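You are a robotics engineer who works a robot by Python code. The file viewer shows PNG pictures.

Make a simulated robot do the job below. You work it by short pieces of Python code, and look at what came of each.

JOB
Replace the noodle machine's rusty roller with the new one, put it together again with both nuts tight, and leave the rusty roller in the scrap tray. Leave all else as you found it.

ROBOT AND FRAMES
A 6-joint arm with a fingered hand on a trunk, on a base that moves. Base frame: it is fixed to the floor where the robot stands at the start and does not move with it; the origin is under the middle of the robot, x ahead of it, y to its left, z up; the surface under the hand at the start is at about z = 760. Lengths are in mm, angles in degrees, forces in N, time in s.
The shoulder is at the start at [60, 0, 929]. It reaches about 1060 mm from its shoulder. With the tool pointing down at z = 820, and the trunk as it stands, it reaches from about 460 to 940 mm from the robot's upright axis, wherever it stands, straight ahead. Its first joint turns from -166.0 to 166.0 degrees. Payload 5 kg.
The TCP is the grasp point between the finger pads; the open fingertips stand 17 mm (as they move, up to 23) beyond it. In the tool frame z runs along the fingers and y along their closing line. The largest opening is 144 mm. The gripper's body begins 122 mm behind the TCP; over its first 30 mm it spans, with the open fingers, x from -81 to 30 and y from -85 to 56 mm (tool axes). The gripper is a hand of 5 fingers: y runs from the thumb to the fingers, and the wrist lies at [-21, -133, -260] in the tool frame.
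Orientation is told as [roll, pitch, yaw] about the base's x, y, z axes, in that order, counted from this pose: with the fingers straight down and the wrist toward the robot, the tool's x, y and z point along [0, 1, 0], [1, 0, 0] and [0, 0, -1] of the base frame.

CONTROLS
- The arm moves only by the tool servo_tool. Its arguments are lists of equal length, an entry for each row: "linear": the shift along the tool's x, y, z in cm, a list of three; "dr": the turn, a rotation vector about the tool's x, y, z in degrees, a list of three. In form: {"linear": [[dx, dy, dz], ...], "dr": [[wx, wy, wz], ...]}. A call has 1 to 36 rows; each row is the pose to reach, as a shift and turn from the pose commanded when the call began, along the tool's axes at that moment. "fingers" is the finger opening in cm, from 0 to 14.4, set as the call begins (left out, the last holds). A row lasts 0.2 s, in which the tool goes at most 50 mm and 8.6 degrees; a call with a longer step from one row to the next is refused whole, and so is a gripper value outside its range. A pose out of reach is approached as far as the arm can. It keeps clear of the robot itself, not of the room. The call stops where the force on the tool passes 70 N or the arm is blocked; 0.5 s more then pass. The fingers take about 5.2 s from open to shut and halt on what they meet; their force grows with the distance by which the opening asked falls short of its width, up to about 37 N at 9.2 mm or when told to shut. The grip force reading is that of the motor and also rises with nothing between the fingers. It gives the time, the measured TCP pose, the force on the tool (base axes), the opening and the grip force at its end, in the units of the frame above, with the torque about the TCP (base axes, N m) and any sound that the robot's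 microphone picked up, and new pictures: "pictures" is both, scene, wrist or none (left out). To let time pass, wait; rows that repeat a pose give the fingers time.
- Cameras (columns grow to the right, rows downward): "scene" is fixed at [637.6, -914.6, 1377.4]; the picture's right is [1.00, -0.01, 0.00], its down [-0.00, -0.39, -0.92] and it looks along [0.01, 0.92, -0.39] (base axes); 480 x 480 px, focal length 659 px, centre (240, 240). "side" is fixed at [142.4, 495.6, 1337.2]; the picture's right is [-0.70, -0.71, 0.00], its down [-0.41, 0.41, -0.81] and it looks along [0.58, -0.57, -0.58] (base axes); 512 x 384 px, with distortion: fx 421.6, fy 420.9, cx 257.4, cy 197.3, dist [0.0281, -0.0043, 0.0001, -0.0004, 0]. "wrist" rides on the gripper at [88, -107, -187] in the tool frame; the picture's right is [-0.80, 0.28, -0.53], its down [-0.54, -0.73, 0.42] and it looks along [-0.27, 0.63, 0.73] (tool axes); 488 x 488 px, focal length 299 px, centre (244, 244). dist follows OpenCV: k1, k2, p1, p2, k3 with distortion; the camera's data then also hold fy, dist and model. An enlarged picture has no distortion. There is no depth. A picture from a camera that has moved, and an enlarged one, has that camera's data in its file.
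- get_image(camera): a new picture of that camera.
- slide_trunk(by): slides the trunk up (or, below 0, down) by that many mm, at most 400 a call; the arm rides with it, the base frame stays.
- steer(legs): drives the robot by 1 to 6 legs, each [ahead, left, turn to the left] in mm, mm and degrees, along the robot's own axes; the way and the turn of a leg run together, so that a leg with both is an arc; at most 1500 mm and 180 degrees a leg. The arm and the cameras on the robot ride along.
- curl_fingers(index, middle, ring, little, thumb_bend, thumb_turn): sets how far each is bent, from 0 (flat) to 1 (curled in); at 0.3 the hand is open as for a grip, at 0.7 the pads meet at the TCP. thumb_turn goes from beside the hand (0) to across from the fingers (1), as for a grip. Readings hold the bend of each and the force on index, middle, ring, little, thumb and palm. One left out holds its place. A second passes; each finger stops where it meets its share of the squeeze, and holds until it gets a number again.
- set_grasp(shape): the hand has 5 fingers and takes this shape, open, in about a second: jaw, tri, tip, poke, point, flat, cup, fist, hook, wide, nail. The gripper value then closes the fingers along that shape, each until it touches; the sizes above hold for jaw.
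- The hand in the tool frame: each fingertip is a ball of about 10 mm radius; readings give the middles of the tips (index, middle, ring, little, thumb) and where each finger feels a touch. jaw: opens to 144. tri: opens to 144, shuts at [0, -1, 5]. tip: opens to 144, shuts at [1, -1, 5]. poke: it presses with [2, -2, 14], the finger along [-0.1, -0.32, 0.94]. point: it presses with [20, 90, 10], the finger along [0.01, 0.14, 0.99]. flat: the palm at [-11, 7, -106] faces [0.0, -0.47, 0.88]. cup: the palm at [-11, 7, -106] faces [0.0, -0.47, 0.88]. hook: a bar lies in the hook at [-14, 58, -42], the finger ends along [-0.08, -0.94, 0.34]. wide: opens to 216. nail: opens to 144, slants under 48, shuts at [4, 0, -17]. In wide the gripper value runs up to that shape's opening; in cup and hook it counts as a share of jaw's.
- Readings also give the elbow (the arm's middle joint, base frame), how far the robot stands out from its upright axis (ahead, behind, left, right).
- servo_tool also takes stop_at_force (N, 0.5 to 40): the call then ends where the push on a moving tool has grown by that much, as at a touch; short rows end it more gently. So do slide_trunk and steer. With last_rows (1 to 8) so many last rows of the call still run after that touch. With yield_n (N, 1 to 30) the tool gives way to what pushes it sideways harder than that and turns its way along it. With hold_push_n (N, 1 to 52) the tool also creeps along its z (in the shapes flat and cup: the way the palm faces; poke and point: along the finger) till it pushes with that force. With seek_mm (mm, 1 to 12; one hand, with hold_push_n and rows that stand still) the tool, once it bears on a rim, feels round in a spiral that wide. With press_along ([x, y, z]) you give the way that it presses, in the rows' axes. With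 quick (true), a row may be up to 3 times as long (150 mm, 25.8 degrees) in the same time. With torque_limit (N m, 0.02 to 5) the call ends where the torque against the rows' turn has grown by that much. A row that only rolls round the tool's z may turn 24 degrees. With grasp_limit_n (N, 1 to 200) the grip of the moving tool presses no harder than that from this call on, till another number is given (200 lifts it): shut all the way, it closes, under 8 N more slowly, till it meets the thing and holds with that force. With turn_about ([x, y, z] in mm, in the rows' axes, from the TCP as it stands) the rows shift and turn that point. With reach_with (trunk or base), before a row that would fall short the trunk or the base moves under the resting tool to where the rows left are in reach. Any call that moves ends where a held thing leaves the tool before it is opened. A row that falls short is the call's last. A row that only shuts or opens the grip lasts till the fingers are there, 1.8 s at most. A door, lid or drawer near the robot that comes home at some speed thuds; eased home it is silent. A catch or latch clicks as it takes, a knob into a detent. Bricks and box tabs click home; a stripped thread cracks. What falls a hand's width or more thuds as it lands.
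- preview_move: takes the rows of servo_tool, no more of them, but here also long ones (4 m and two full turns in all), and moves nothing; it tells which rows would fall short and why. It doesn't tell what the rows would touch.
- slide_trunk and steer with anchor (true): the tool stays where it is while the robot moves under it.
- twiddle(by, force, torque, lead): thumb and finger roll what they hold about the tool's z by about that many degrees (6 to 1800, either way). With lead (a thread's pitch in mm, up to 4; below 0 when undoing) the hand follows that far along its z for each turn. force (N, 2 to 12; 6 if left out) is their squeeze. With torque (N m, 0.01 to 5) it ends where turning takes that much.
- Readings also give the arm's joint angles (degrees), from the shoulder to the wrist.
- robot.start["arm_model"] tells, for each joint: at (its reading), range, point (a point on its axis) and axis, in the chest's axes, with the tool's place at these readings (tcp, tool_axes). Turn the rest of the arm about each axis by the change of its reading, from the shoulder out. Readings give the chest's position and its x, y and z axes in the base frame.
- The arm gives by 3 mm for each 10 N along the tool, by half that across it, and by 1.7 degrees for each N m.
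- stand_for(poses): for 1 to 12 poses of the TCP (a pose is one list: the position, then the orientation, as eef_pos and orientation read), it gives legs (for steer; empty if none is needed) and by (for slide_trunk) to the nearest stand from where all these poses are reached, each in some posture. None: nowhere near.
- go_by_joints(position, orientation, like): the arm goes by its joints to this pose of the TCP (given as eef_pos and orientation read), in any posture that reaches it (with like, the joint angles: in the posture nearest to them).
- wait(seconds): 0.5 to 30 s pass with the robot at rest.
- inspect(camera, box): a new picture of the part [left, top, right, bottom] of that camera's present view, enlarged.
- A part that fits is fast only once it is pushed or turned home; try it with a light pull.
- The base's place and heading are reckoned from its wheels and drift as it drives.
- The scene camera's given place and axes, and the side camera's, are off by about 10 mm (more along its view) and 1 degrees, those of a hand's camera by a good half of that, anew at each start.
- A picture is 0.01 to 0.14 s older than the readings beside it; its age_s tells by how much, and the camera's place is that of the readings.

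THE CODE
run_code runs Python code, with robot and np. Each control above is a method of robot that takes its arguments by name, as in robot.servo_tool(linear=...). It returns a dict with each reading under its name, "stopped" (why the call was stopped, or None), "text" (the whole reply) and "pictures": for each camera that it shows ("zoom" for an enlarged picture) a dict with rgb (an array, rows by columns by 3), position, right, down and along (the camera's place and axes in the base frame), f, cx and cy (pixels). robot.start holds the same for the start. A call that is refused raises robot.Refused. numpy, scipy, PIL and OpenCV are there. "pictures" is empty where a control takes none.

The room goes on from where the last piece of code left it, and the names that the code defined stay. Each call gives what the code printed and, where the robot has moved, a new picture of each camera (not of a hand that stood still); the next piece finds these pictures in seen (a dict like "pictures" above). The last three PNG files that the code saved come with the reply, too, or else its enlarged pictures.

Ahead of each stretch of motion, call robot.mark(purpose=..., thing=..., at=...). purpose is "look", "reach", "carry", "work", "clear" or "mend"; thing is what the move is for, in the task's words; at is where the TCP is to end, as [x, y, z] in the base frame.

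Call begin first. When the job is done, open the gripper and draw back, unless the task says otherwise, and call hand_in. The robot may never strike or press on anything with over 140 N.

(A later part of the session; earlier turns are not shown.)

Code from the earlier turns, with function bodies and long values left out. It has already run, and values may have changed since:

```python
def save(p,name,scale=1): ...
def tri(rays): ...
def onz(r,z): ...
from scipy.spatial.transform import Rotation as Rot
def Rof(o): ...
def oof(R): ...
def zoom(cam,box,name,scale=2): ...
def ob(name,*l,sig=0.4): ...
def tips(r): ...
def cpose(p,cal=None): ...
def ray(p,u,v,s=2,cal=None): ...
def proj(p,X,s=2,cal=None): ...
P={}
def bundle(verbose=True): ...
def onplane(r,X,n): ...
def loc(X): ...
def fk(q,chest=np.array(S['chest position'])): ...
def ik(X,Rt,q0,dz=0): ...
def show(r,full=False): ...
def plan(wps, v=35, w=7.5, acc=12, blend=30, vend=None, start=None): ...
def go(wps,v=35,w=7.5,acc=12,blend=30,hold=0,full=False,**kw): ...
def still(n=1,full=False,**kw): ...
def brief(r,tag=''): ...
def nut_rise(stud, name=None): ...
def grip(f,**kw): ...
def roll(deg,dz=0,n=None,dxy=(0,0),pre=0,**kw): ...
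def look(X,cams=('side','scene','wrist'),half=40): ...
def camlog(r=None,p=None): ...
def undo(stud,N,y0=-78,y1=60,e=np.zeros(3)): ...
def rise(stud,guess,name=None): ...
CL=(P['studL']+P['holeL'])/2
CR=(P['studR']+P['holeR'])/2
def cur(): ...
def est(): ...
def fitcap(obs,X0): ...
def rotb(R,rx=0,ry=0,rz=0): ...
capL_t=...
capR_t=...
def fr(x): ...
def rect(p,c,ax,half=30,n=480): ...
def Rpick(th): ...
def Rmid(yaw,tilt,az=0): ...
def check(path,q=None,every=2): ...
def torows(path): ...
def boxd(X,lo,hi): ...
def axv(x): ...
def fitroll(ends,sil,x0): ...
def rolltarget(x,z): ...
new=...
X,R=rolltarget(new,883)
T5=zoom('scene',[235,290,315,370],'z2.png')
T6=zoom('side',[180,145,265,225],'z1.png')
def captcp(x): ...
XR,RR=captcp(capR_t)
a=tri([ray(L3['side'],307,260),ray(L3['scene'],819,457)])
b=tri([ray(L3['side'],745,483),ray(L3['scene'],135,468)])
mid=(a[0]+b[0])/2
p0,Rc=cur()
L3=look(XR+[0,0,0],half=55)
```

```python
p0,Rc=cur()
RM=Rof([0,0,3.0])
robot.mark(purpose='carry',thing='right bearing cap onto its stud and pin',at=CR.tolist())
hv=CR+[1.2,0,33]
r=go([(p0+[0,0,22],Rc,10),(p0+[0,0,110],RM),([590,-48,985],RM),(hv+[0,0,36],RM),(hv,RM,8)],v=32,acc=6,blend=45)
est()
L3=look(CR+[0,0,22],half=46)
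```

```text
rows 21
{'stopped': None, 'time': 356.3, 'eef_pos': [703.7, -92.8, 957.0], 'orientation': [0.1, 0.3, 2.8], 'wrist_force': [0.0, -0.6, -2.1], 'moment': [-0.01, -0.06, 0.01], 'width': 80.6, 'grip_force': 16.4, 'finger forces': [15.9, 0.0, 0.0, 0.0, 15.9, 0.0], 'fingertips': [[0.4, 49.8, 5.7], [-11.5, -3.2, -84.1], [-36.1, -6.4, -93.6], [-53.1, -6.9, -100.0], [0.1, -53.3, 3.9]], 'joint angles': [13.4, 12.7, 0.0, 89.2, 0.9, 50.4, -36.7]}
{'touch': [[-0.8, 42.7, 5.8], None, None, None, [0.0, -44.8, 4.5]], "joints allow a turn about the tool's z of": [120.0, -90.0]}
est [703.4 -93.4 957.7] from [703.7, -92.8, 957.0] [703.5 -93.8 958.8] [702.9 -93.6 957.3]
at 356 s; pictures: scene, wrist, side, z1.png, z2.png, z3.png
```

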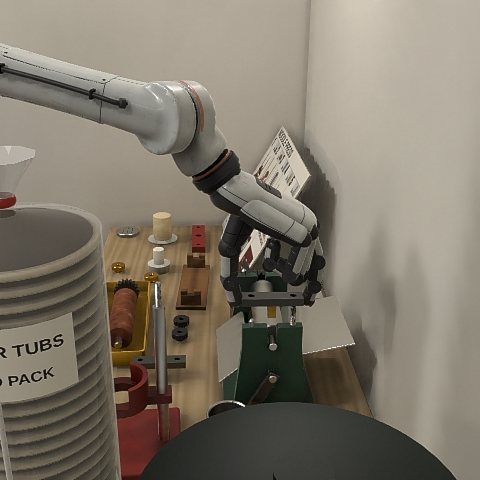

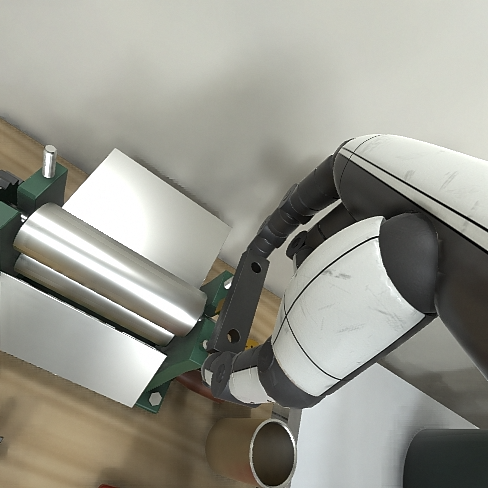

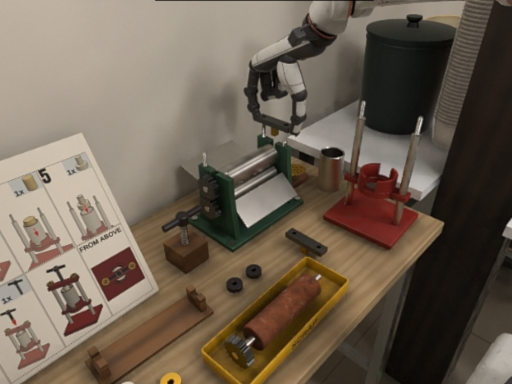

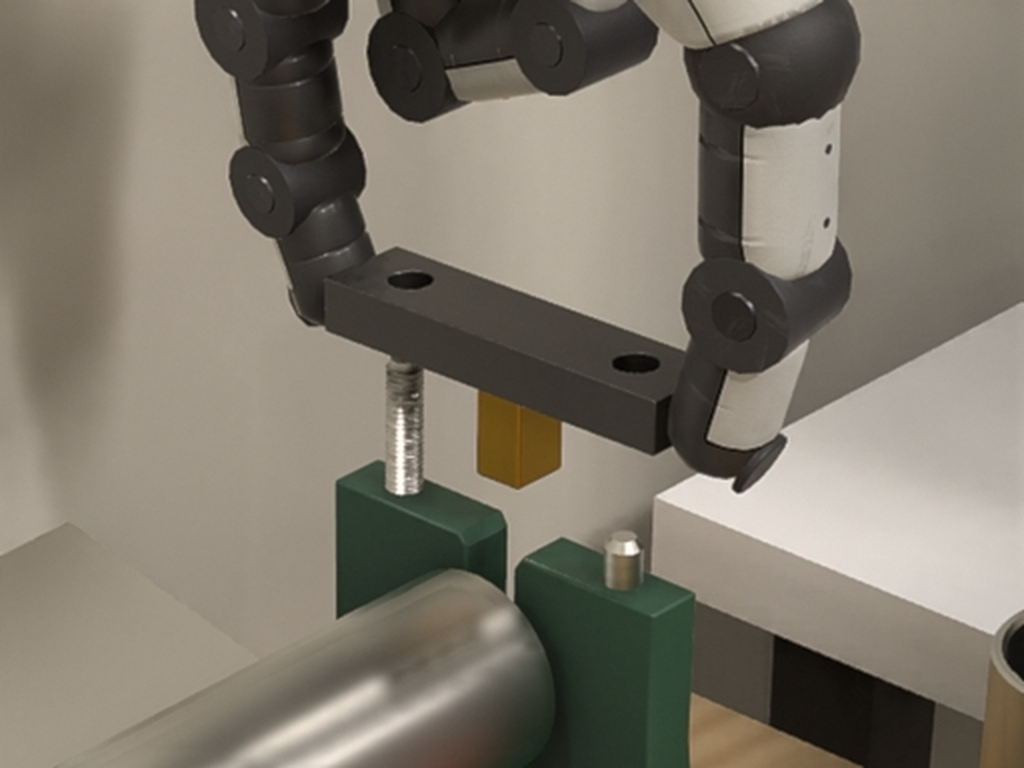

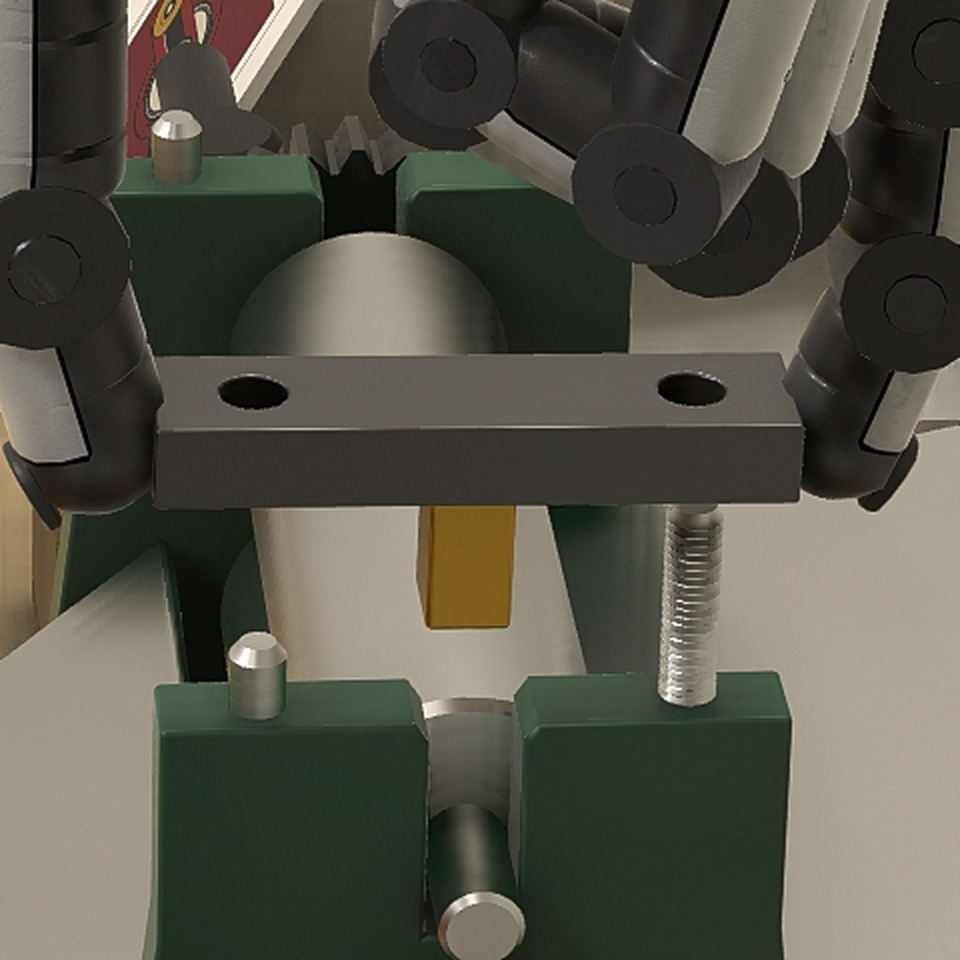

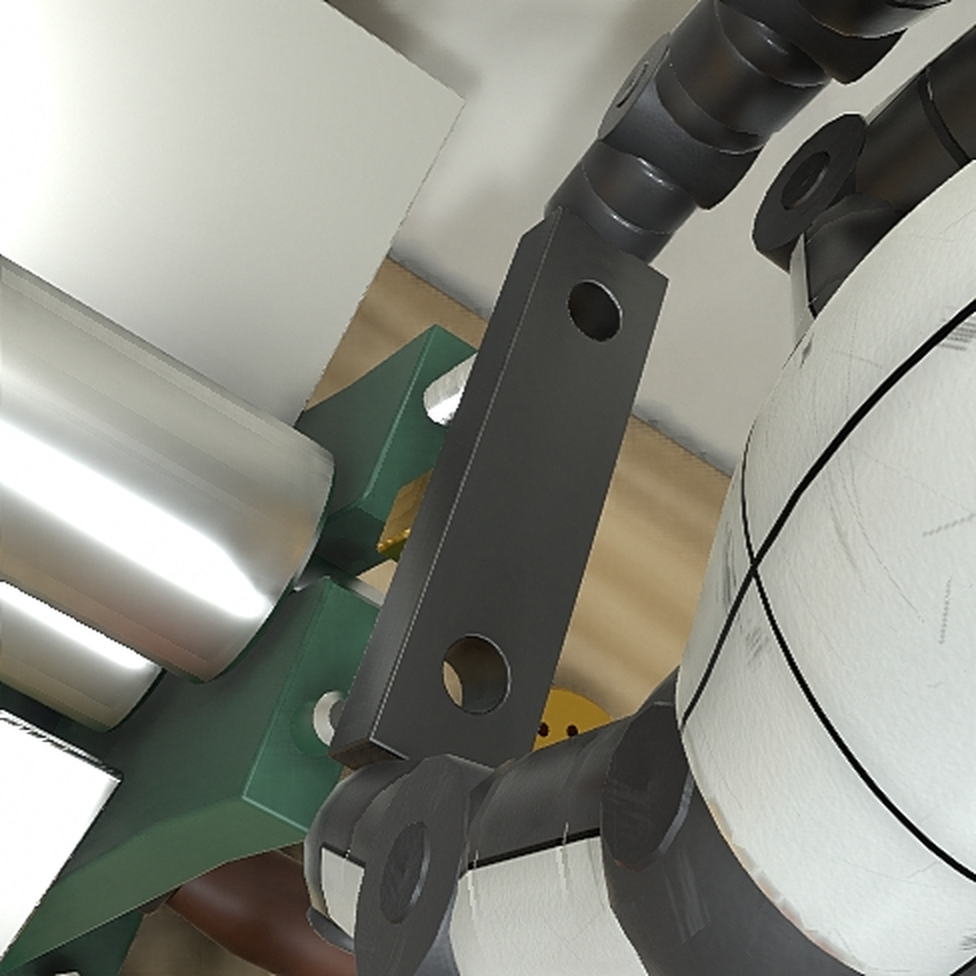

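```python
x=fitcap([(L3['side'],dict(s=(410,279),p=(636,363),bl=(326,280),br=(397,246),fl=(657,402),flb=(654,455),blb=(325,330),tfl=(519,489),tbl=(477,472),tfr=(560,467))),
(L3['scene'],dict(s=(692,389),p=(253,391),br=(804,425),brb=(801,500),fr=(158,431),frb=(156,507),bl=(780,352),tfr=(427,629),tbr=(512,628))),
(L3['wrist'],dict(s=(595,310),p=(477,674),fl=(371,739),flb=(328,754),bl=(561,205),blb=(521,236),br=(669,278),tfl=(376,549)))],CR+[0,0,35])
pinR=tri([ray(L3['side'],623,537),ray(L3['scene'],257,640)]); print(pinR,P['holeR'],P['studR'])
def captarget(x,c,yaw):
    p0,Rc=cur()
    dR=Rot.from_euler('z',yaw,degrees=True).as_matrix()@Rot.from_euler('xyz',x[3:6],degrees=True).as_matrix().T
    return c+dR@(p0-x[:3]),dR@Rc
X,R=captarget(x,CR,2.95); print(X,oof(R))
r=go([(X+[0,0,32.5],R,1.5),(X+[0,0,24],R,2)],v=2,acc=2,stop_at_force=4)
est()
L3=look(CR+[0,0,14],half=46)
```

```text
cap [703.2 -93.8 959.7] rpy [-0.3  0.9  3.1] wrist off [-1.9 -0.1  0.9] cost 11.1 sd [0.1 0.2 0.1 0.5 0.1 0.1]
(array([674.2, -94.8, 921.5]), [0.2, 0.2]) [674.3 -95.  923.3] [734.2 -91.9 941.1]
[704.5 -93.  921.3] [ 0.4 -0.6  2.6]
rows 8
{'stopped': None, 'time': 358.3, 'eef_pos': [703.9, -93.6, 943.7], 'orientation': [0.6, -0.5, 2.7], 'wrist_force': [0.3, -0.6, -2.3], 'moment': [-0.01, -0.02, 0.03], 'width': 81.2, 'grip_force': 15.8, 'finger forces': [15.6, 0.0, 0.1, 0.0, 15.6, 0.0], 'fingertips': [[0.4, 49.8, 5.7], [-11.5, -3.2, -84.1], [-36.1, -6.4, -93.6], [-53.1, -6.9, -100.0], [-0.3, -52.8, 5.3]], 'joint angles': [13.8, 12.7, 0.0, 91.3, 3.7, 47.4, -37.6]}
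{'touch': [[0.6, 42.5, 5.5], None, None, None, [0.3, -44.8, 4.1]], "joints allow a turn about the tool's z of": [120.0, -90.0]}
est [704.2 -94.2 944.3] from [703.9, -93.6, 943.7] [704.5 -94.6 945.9] [704.2 -94.5 943.3]
at 358 s; pictures: scene, wrist, side, z1.png, z2.png, z3.png
```

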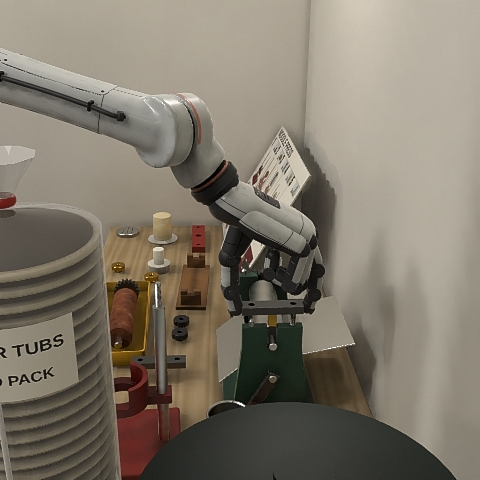

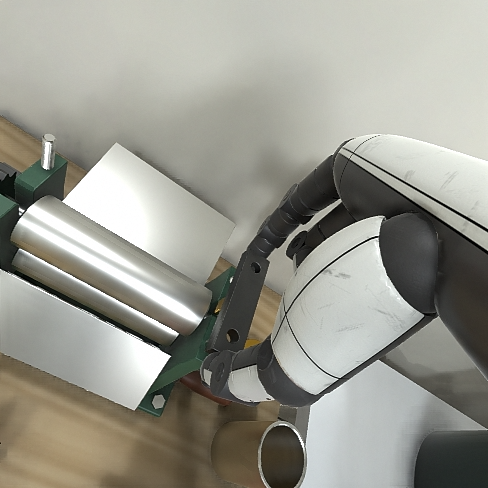

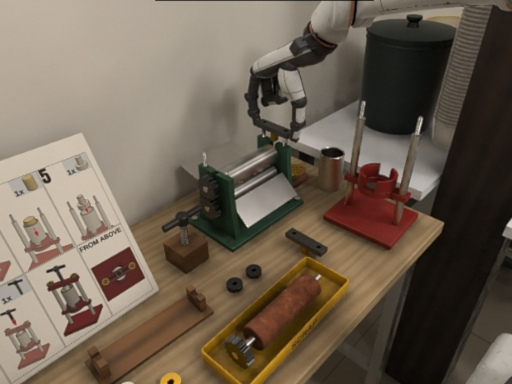

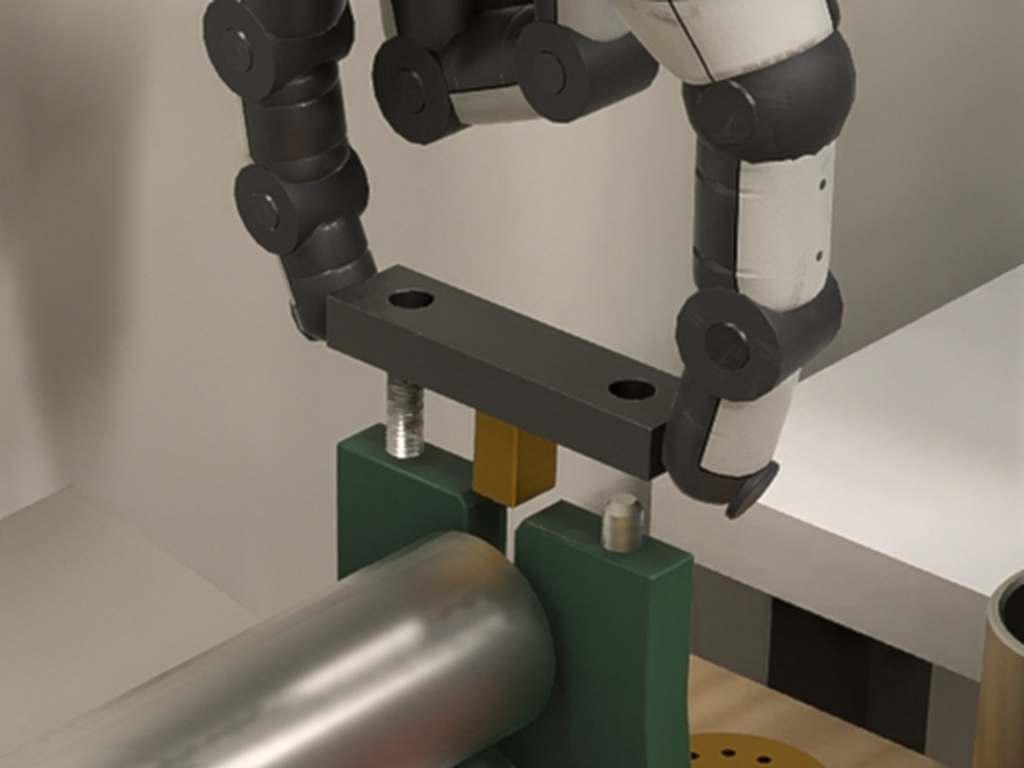

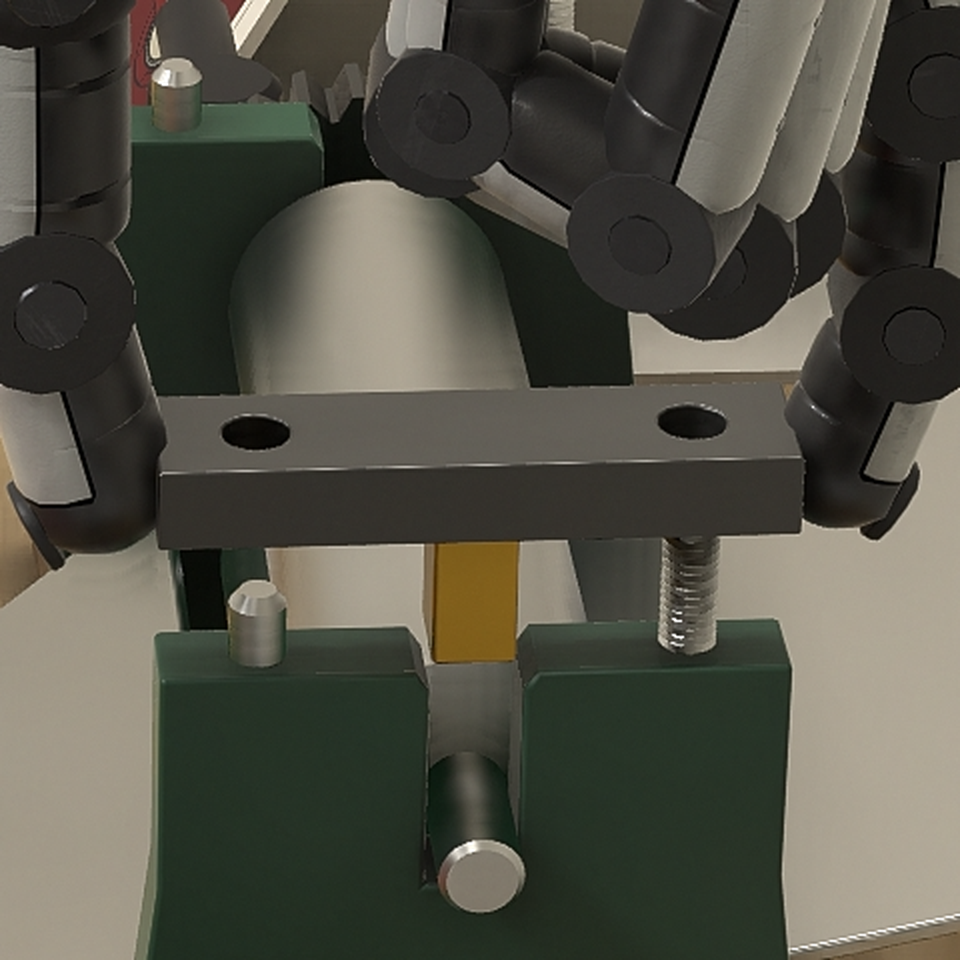

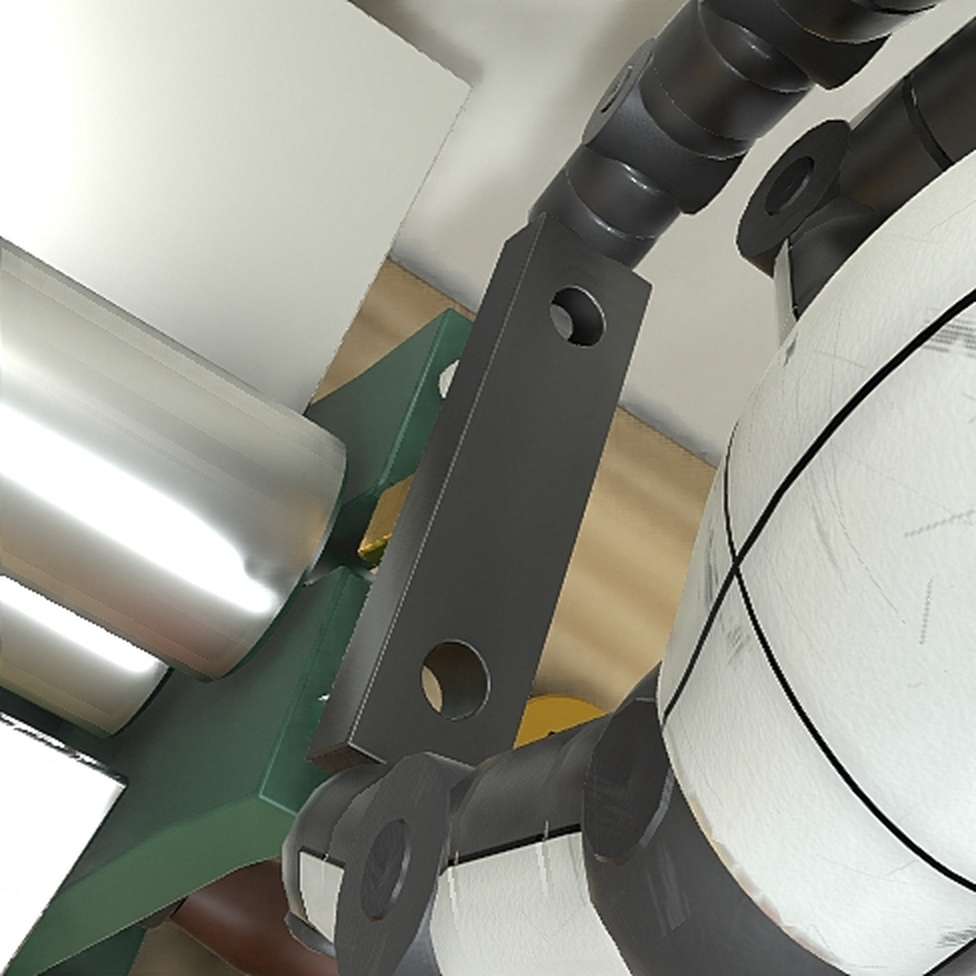

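```python
x=fitcap([(L3['side'],dict(s=(411,298),p=(632,388),bl=(327,297),br=(398,264),fl=(652,429),flb=(649,480),blb=(327,346),tfl=(513,507),tbl=(472,489))),
(L3['scene'],dict(s=(692,422),p=(256,432),br=(804,457),brb=(802,532),fr=(161,473),frb=(160,549))),
(L3['wrist'],dict(s=(579,316),p=(456,680),fl=(349,745),flb=(307,760),bl=(545,211),blb=(505,242),br=(652,285),tfl=(357,554)))],CR+[0,0,24])
X,R=captarget(x,CR,2.95)
r=go([(X+[0,0,4],R,3),(X+[0,0,-3.5],R,1.6)],v=3,acc=2,stop_at_force=6)
est()
L3=look(CR+[0,0,-3],half=52)
```

```text
cap [703.7 -94.4 946.4] rpy [ 0.  -0.2  2.9] wrist off [-1.6 -0.1  0.3] cost 8.5 sd [0.1 0.2 0.1 0.5 0.1 0.1]
rows 13
{'stopped': None, 'time': 361.1, 'eef_pos': [704.6, -92.3, 922.0], 'orientation': [0.6, -0.5, 2.7], 'wrist_force': [0.0, -0.8, 2.5], 'moment': [-0.01, 0.13, 0.04], 'width': 81.2, 'grip_force': 16.6, 'finger forces': [15.5, 0.0, 0.1, 0.0, 15.8, 0.1], 'fingertips': [[0.4, 49.8, 5.7], [-11.5, -3.2, -84.1], [-36.1, -6.4, -93.6], [-53.1, -6.9, -100.0], [-0.3, -52.8, 5.3]], 'joint angles': [13.5, 13.5, 0.0, 93.6, 5.5, 43.9, -37.7]}
{'touch': [[-0.4, 43.3, 5.9], None, None, None, [0.5, -45.7, 4.4]], "joints allow a turn about the tool's z of": [130.0, -90.0]}
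est [704.9 -92.4 921.4] from [704.6, -92.3, 922.0] [705.2 -92.  922.2] [704.9 -92.8 920.1]
at 361 s; pictures: scene, wrist, side, z1.png, z2.png, z3.png
```

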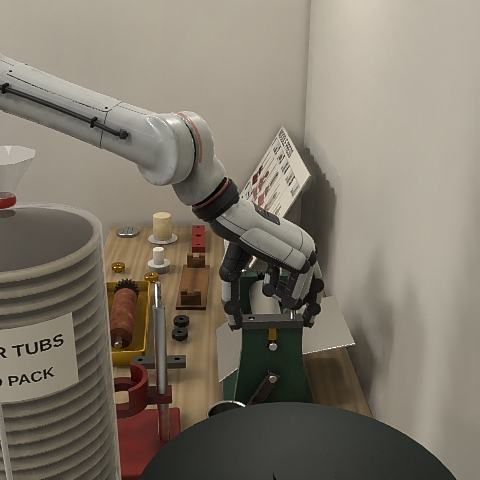

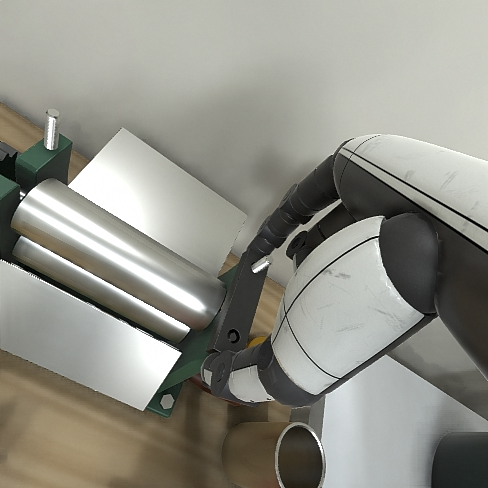

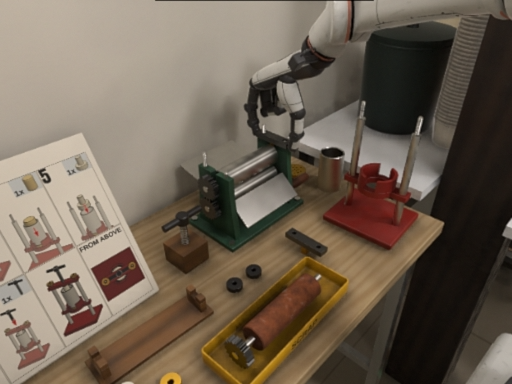

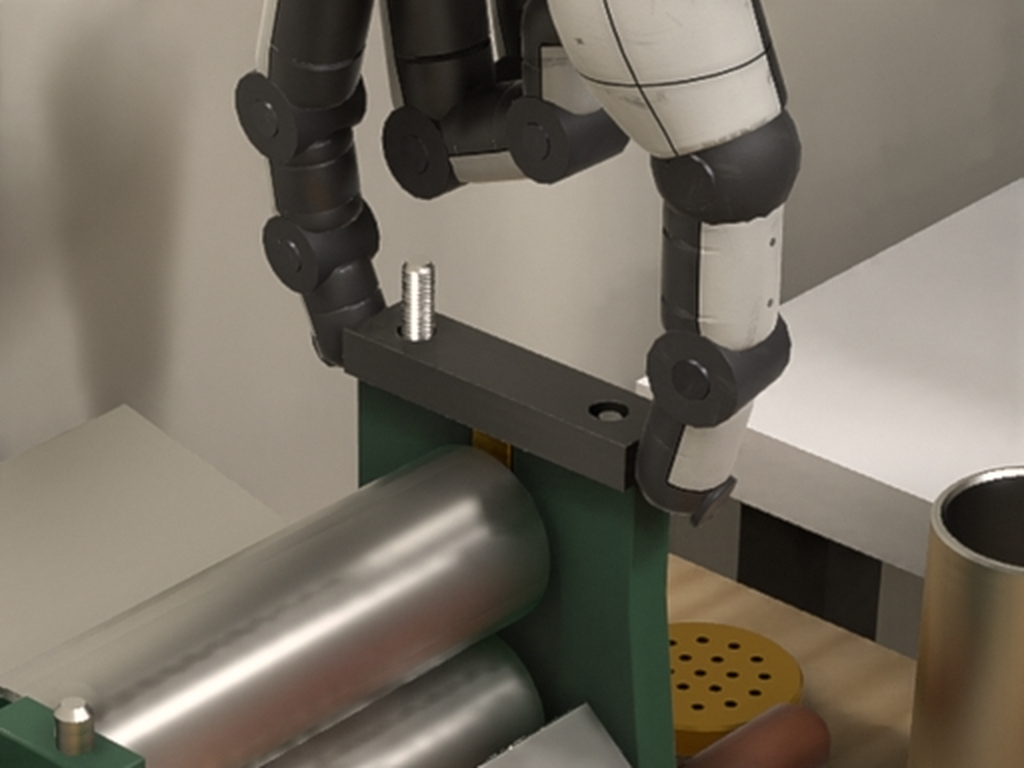

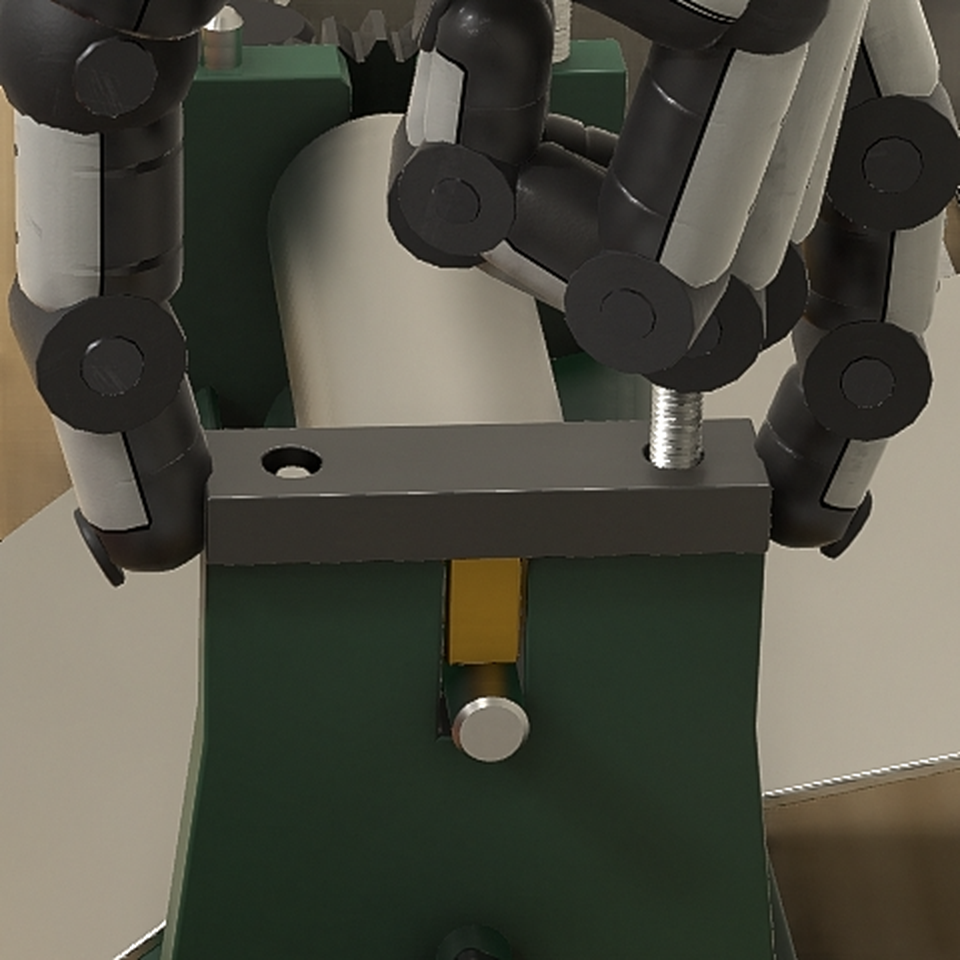

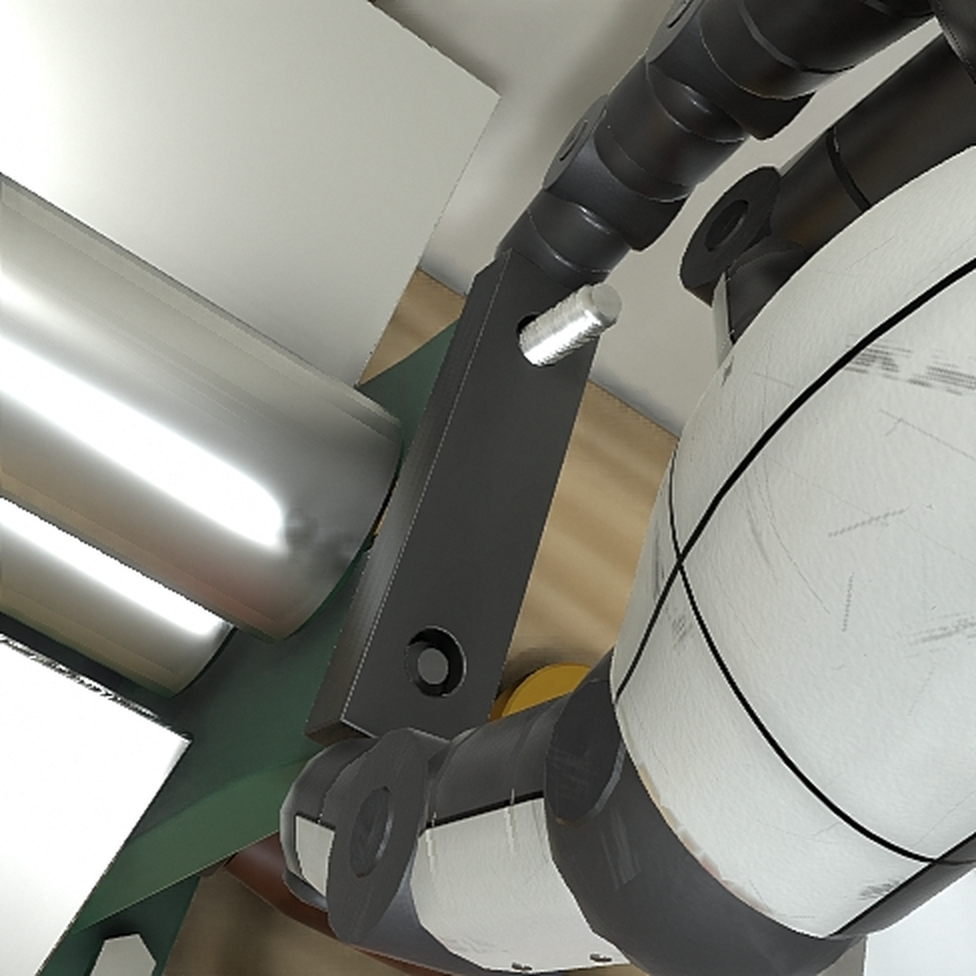

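```python
p0,Rc=cur()
robot.mark(purpose='clear',thing='right bearing cap',at=(p0+[0,0,55]).tolist())
brief(grip(10.2),'open')
XL,RL=captcp(capL_t)
robot.mark(purpose='reach',thing='left bearing cap',at=XL.tolist())
p0,Rc=cur()
r=go([(p0+[0,0,25],Rc,12),(p0+[0,0,70],RL),([560,-15,960],RL),(XL+[0,0,70],RL),(XL+[0,0,12],RL,14)],v=34,acc=7,blend=45)
est()
L3=look(XL+[0,0,5],half=55,cams=('side','scene'))
```

```text
open None t 363.4 [705.0, -91.6, 920.8] [0.6, -0.6, 2.7] F [-0.8, 0.6, 0.1] M [0.01, 0.02, -0.01] w 104.3 ff 0.0 0.0 {}
rows 20
{'stopped': None, 'time': 368.4, 'eef_pos': [528.1, -4.3, 802.9], 'orientation': [-0.3, -0.1, 2.8], 'wrist_force': [0.8, -0.6, 0.7], 'moment': [0.02, 0.03, 0.0], 'width': 104.3, 'grip_force': 0.1, 'finger forces': [0.1, 0.0, 0.0, 0.1, 0.1, 0.1], 'fingertips': [[-0.1, 61.0, 6.1], [-12.5, -4.7, -66.6], [-34.2, -10.3, -78.5], [-51.7, -12.6, -87.7], [-0.7, -63.0, 5.4]], 'joint angles': [5.3, -8.1, 0.0, 136.0, 12.5, 18.4, -27.8]}
{"joints allow a turn about the tool's z of": [0.0, 0.0]}
est [528.5  -4.5 803.3] from [528.1, -4.3, 802.9] [528.4  -4.1 804. ] [529.1  -5.1 803.1]
at 368 s; pictures: scene, wrist, side, z1.png, z2.png
```

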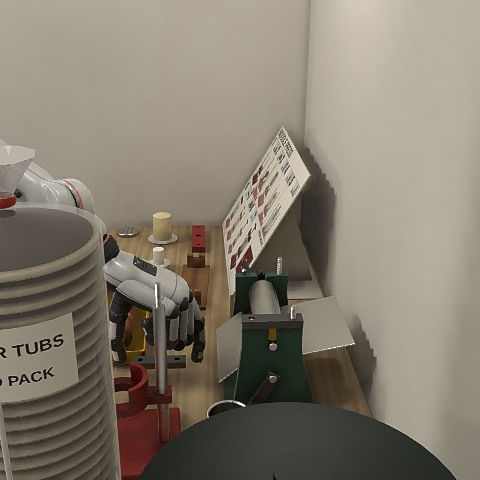

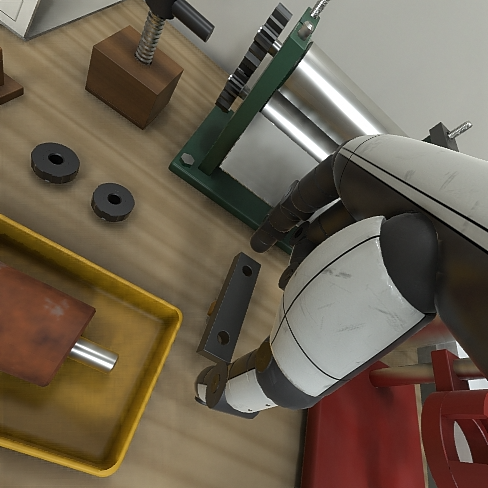

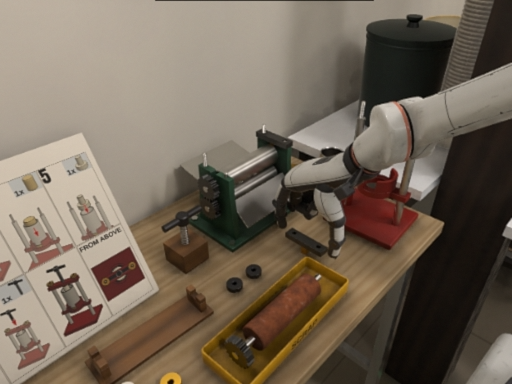

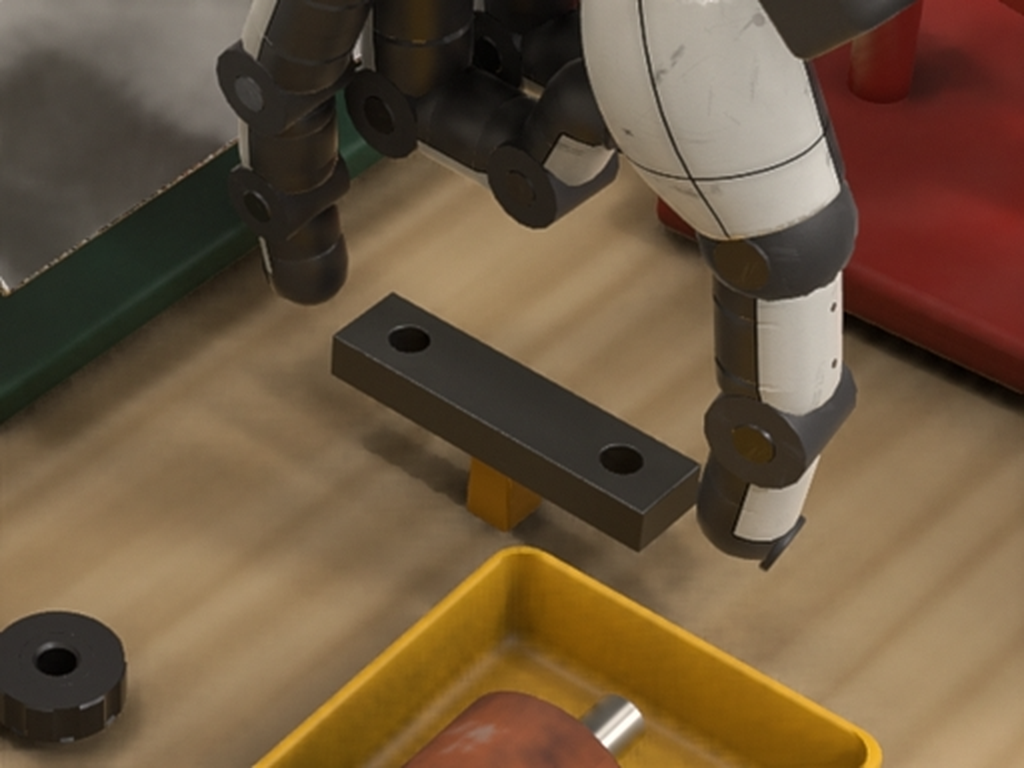

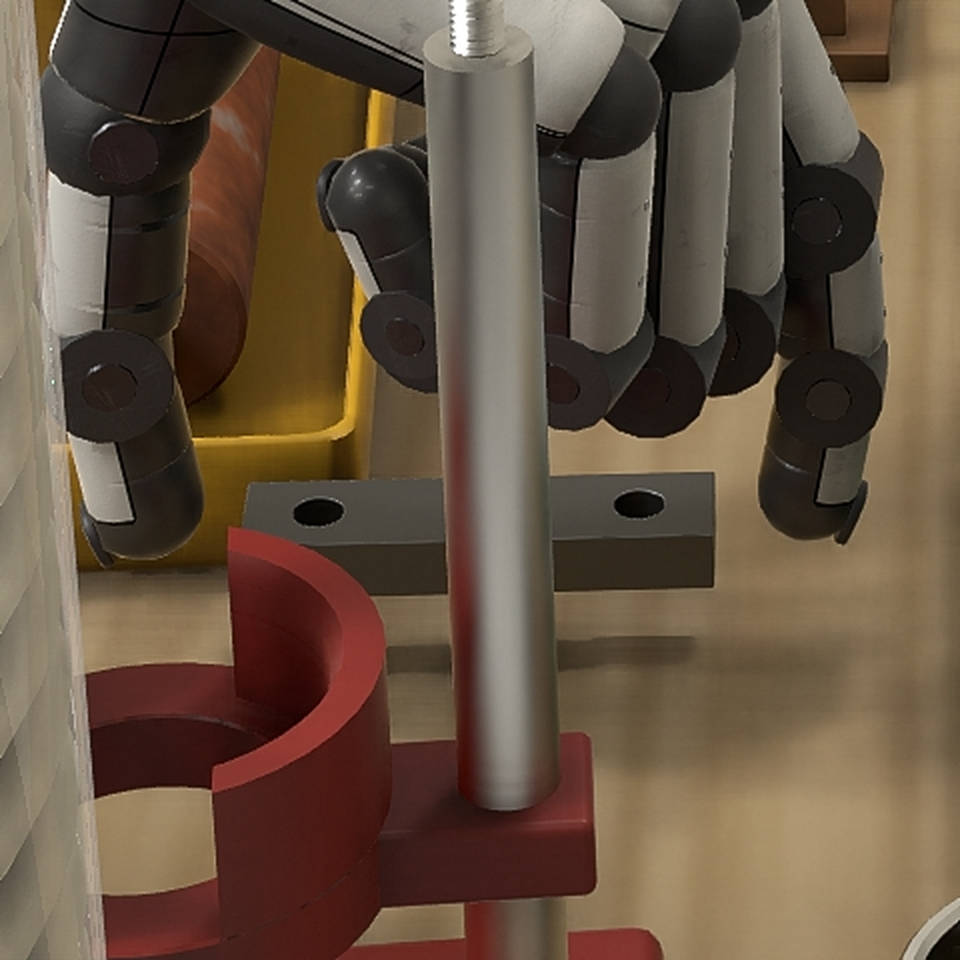

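```python
a=tri([ray(L3['side'],309,265),ray(L3['scene'],809,491)]); b=tri([ray(L3['side'],744,513),ray(L3['scene'],145,500)])
print(a,b); mid=(a[0]+b[0])/2; print(mid)
p0,Rc=cur()
r=go([(p0+(capL_t[:3]+[-0.5,0,-4.5]-mid),RL)],v=5,acc=3,fingers=9.6)
r=show(grip(7.5,grasp_limit_n=16))
est()
t=r.get('touch')
if 78<r['width']<86 and t and t[0] and t[4]:
    p0,Rc=cur(); off=p0-capL_t[:3]; print(off)
    robot.mark(purpose='carry',thing='left bearing cap onto its stud and pin',at=CL.tolist())
    hv=CL+[2,0,35+off[2]]
    r=go([(p0+[0,0,22],Rc,10),(p0+[0,0,110],RM),([590,50,985],RM),(hv+[0,0,36],RM),(hv,RM,8)],v=32,acc=6,blend=45)
    est()
    L3=look(CL+[0,0,22],half=46)
```

```text
(array([587.7,  -2.5, 798.3]), [0.1, 0.1]) (array([463.8,  -7.1, 799.4]), [0.1, 0.1])
[525.7  -4.8 798.9]
rows 4
{'stopped': None, 'time': 369.6, 'eef_pos': [527.0, -3.5, 795.7], 'orientation': [-0.3, -0.1, 2.8], 'wrist_force': [-0.1, -0.2, 0.0], 'moment': [0.0, -0.03, -0.02], 'width': 97.2, 'grip_force': 0.2, 'finger forces': [0.0, 0.1, 0.1, 0.0, 0.0, 0.0], 'fingertips': [[0.4, 57.7, 5.8], [-12.5, -4.7, -66.6], [-34.9, -9.8, -79.6], [-51.8, -10.6, -88.0], [-0.2, -59.1, 4.9]], 'joint angles': [5.3, -7.4, 0.0, 136.7, 14.2, 17.0, -28.8]}
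{"joints allow a turn about the tool's z of": [0.0, 0.0]}
{'stopped': None, 'time': 370.7, 'eef_pos': [526.9, -3.5, 795.3], 'orientation': [-0.3, -0.1, 2.8], 'wrist_force': [-0.3, 0.5, 0.4], 'moment': [0.01, -0.01, -0.01], 'width': 81.5, 'grip_force': 16.3, 'finger forces': [15.2, 0.1, 0.0, 0.0, 15.3, 0.0], 'fingertips': [[-0.4, 50.5, 4.9], [-11.8, -6.5, -76.5], [-35.6, -9.8, -86.0], [-51.3, -9.7, -94.3], [0.0, -51.8, 3.5]], 'joint angles': [5.3, -7.4, 0.0, 136.7, 14.3, 16.9, -28.8]}
{'mean force': [0.28, 0.08, 0.09], 'touch': [[-0.1, 44.3, 5.3], None, None, None, [0.8, -43.8, 4.6]], "joints allow a turn about the tool's z of": [0.0, 0.0]}
est [527.   -3.8 794.8] from [526.9, -3.5, 795.3] [527.1  -4.  795.5] [526.9  -3.8 793.6]
[ 1.2 -0.1 -0.6]
rows 21
{'stopped': None, 'time': 375.9, 'eef_pos': [697.1, 77.0, 956.7], 'orientation': [0.6, 0.3, 3.2], 'wrist_force': [-0.4, 0.2, -1.9], 'moment': [-0.01, 0.01, 0.01], 'width': 80.7, 'grip_force': 16.0, 'finger forces': [15.2, 0.0, 0.0, 0.1, 15.2, 0.1], 'fingertips': [[-0.4, 50.5, 4.9], [-12.6, -3.0, -84.0], [-36.1, -5.3, -93.0], [-52.4, -8.3, -100.0], [0.0, -51.8, 3.5]], 'joint angles': [-5.1, 9.7, 0.0, 92.9, -13.5, 47.2, -9.6]}
{'touch': [[0.0, 44.1, 4.8], None, None, None, [0.0, -43.5, 3.6]], "joints allow a turn about the tool's z of": [110.0, -100.0]}
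est [697.3  76.8 958.3] from [697.1, 77.0, 956.7] [697.2  76.6 959.9] [697.7  76.7 958.2]
at 376 s; pictures: scene, wrist, side, z1.png, z2.png, z3.png
```

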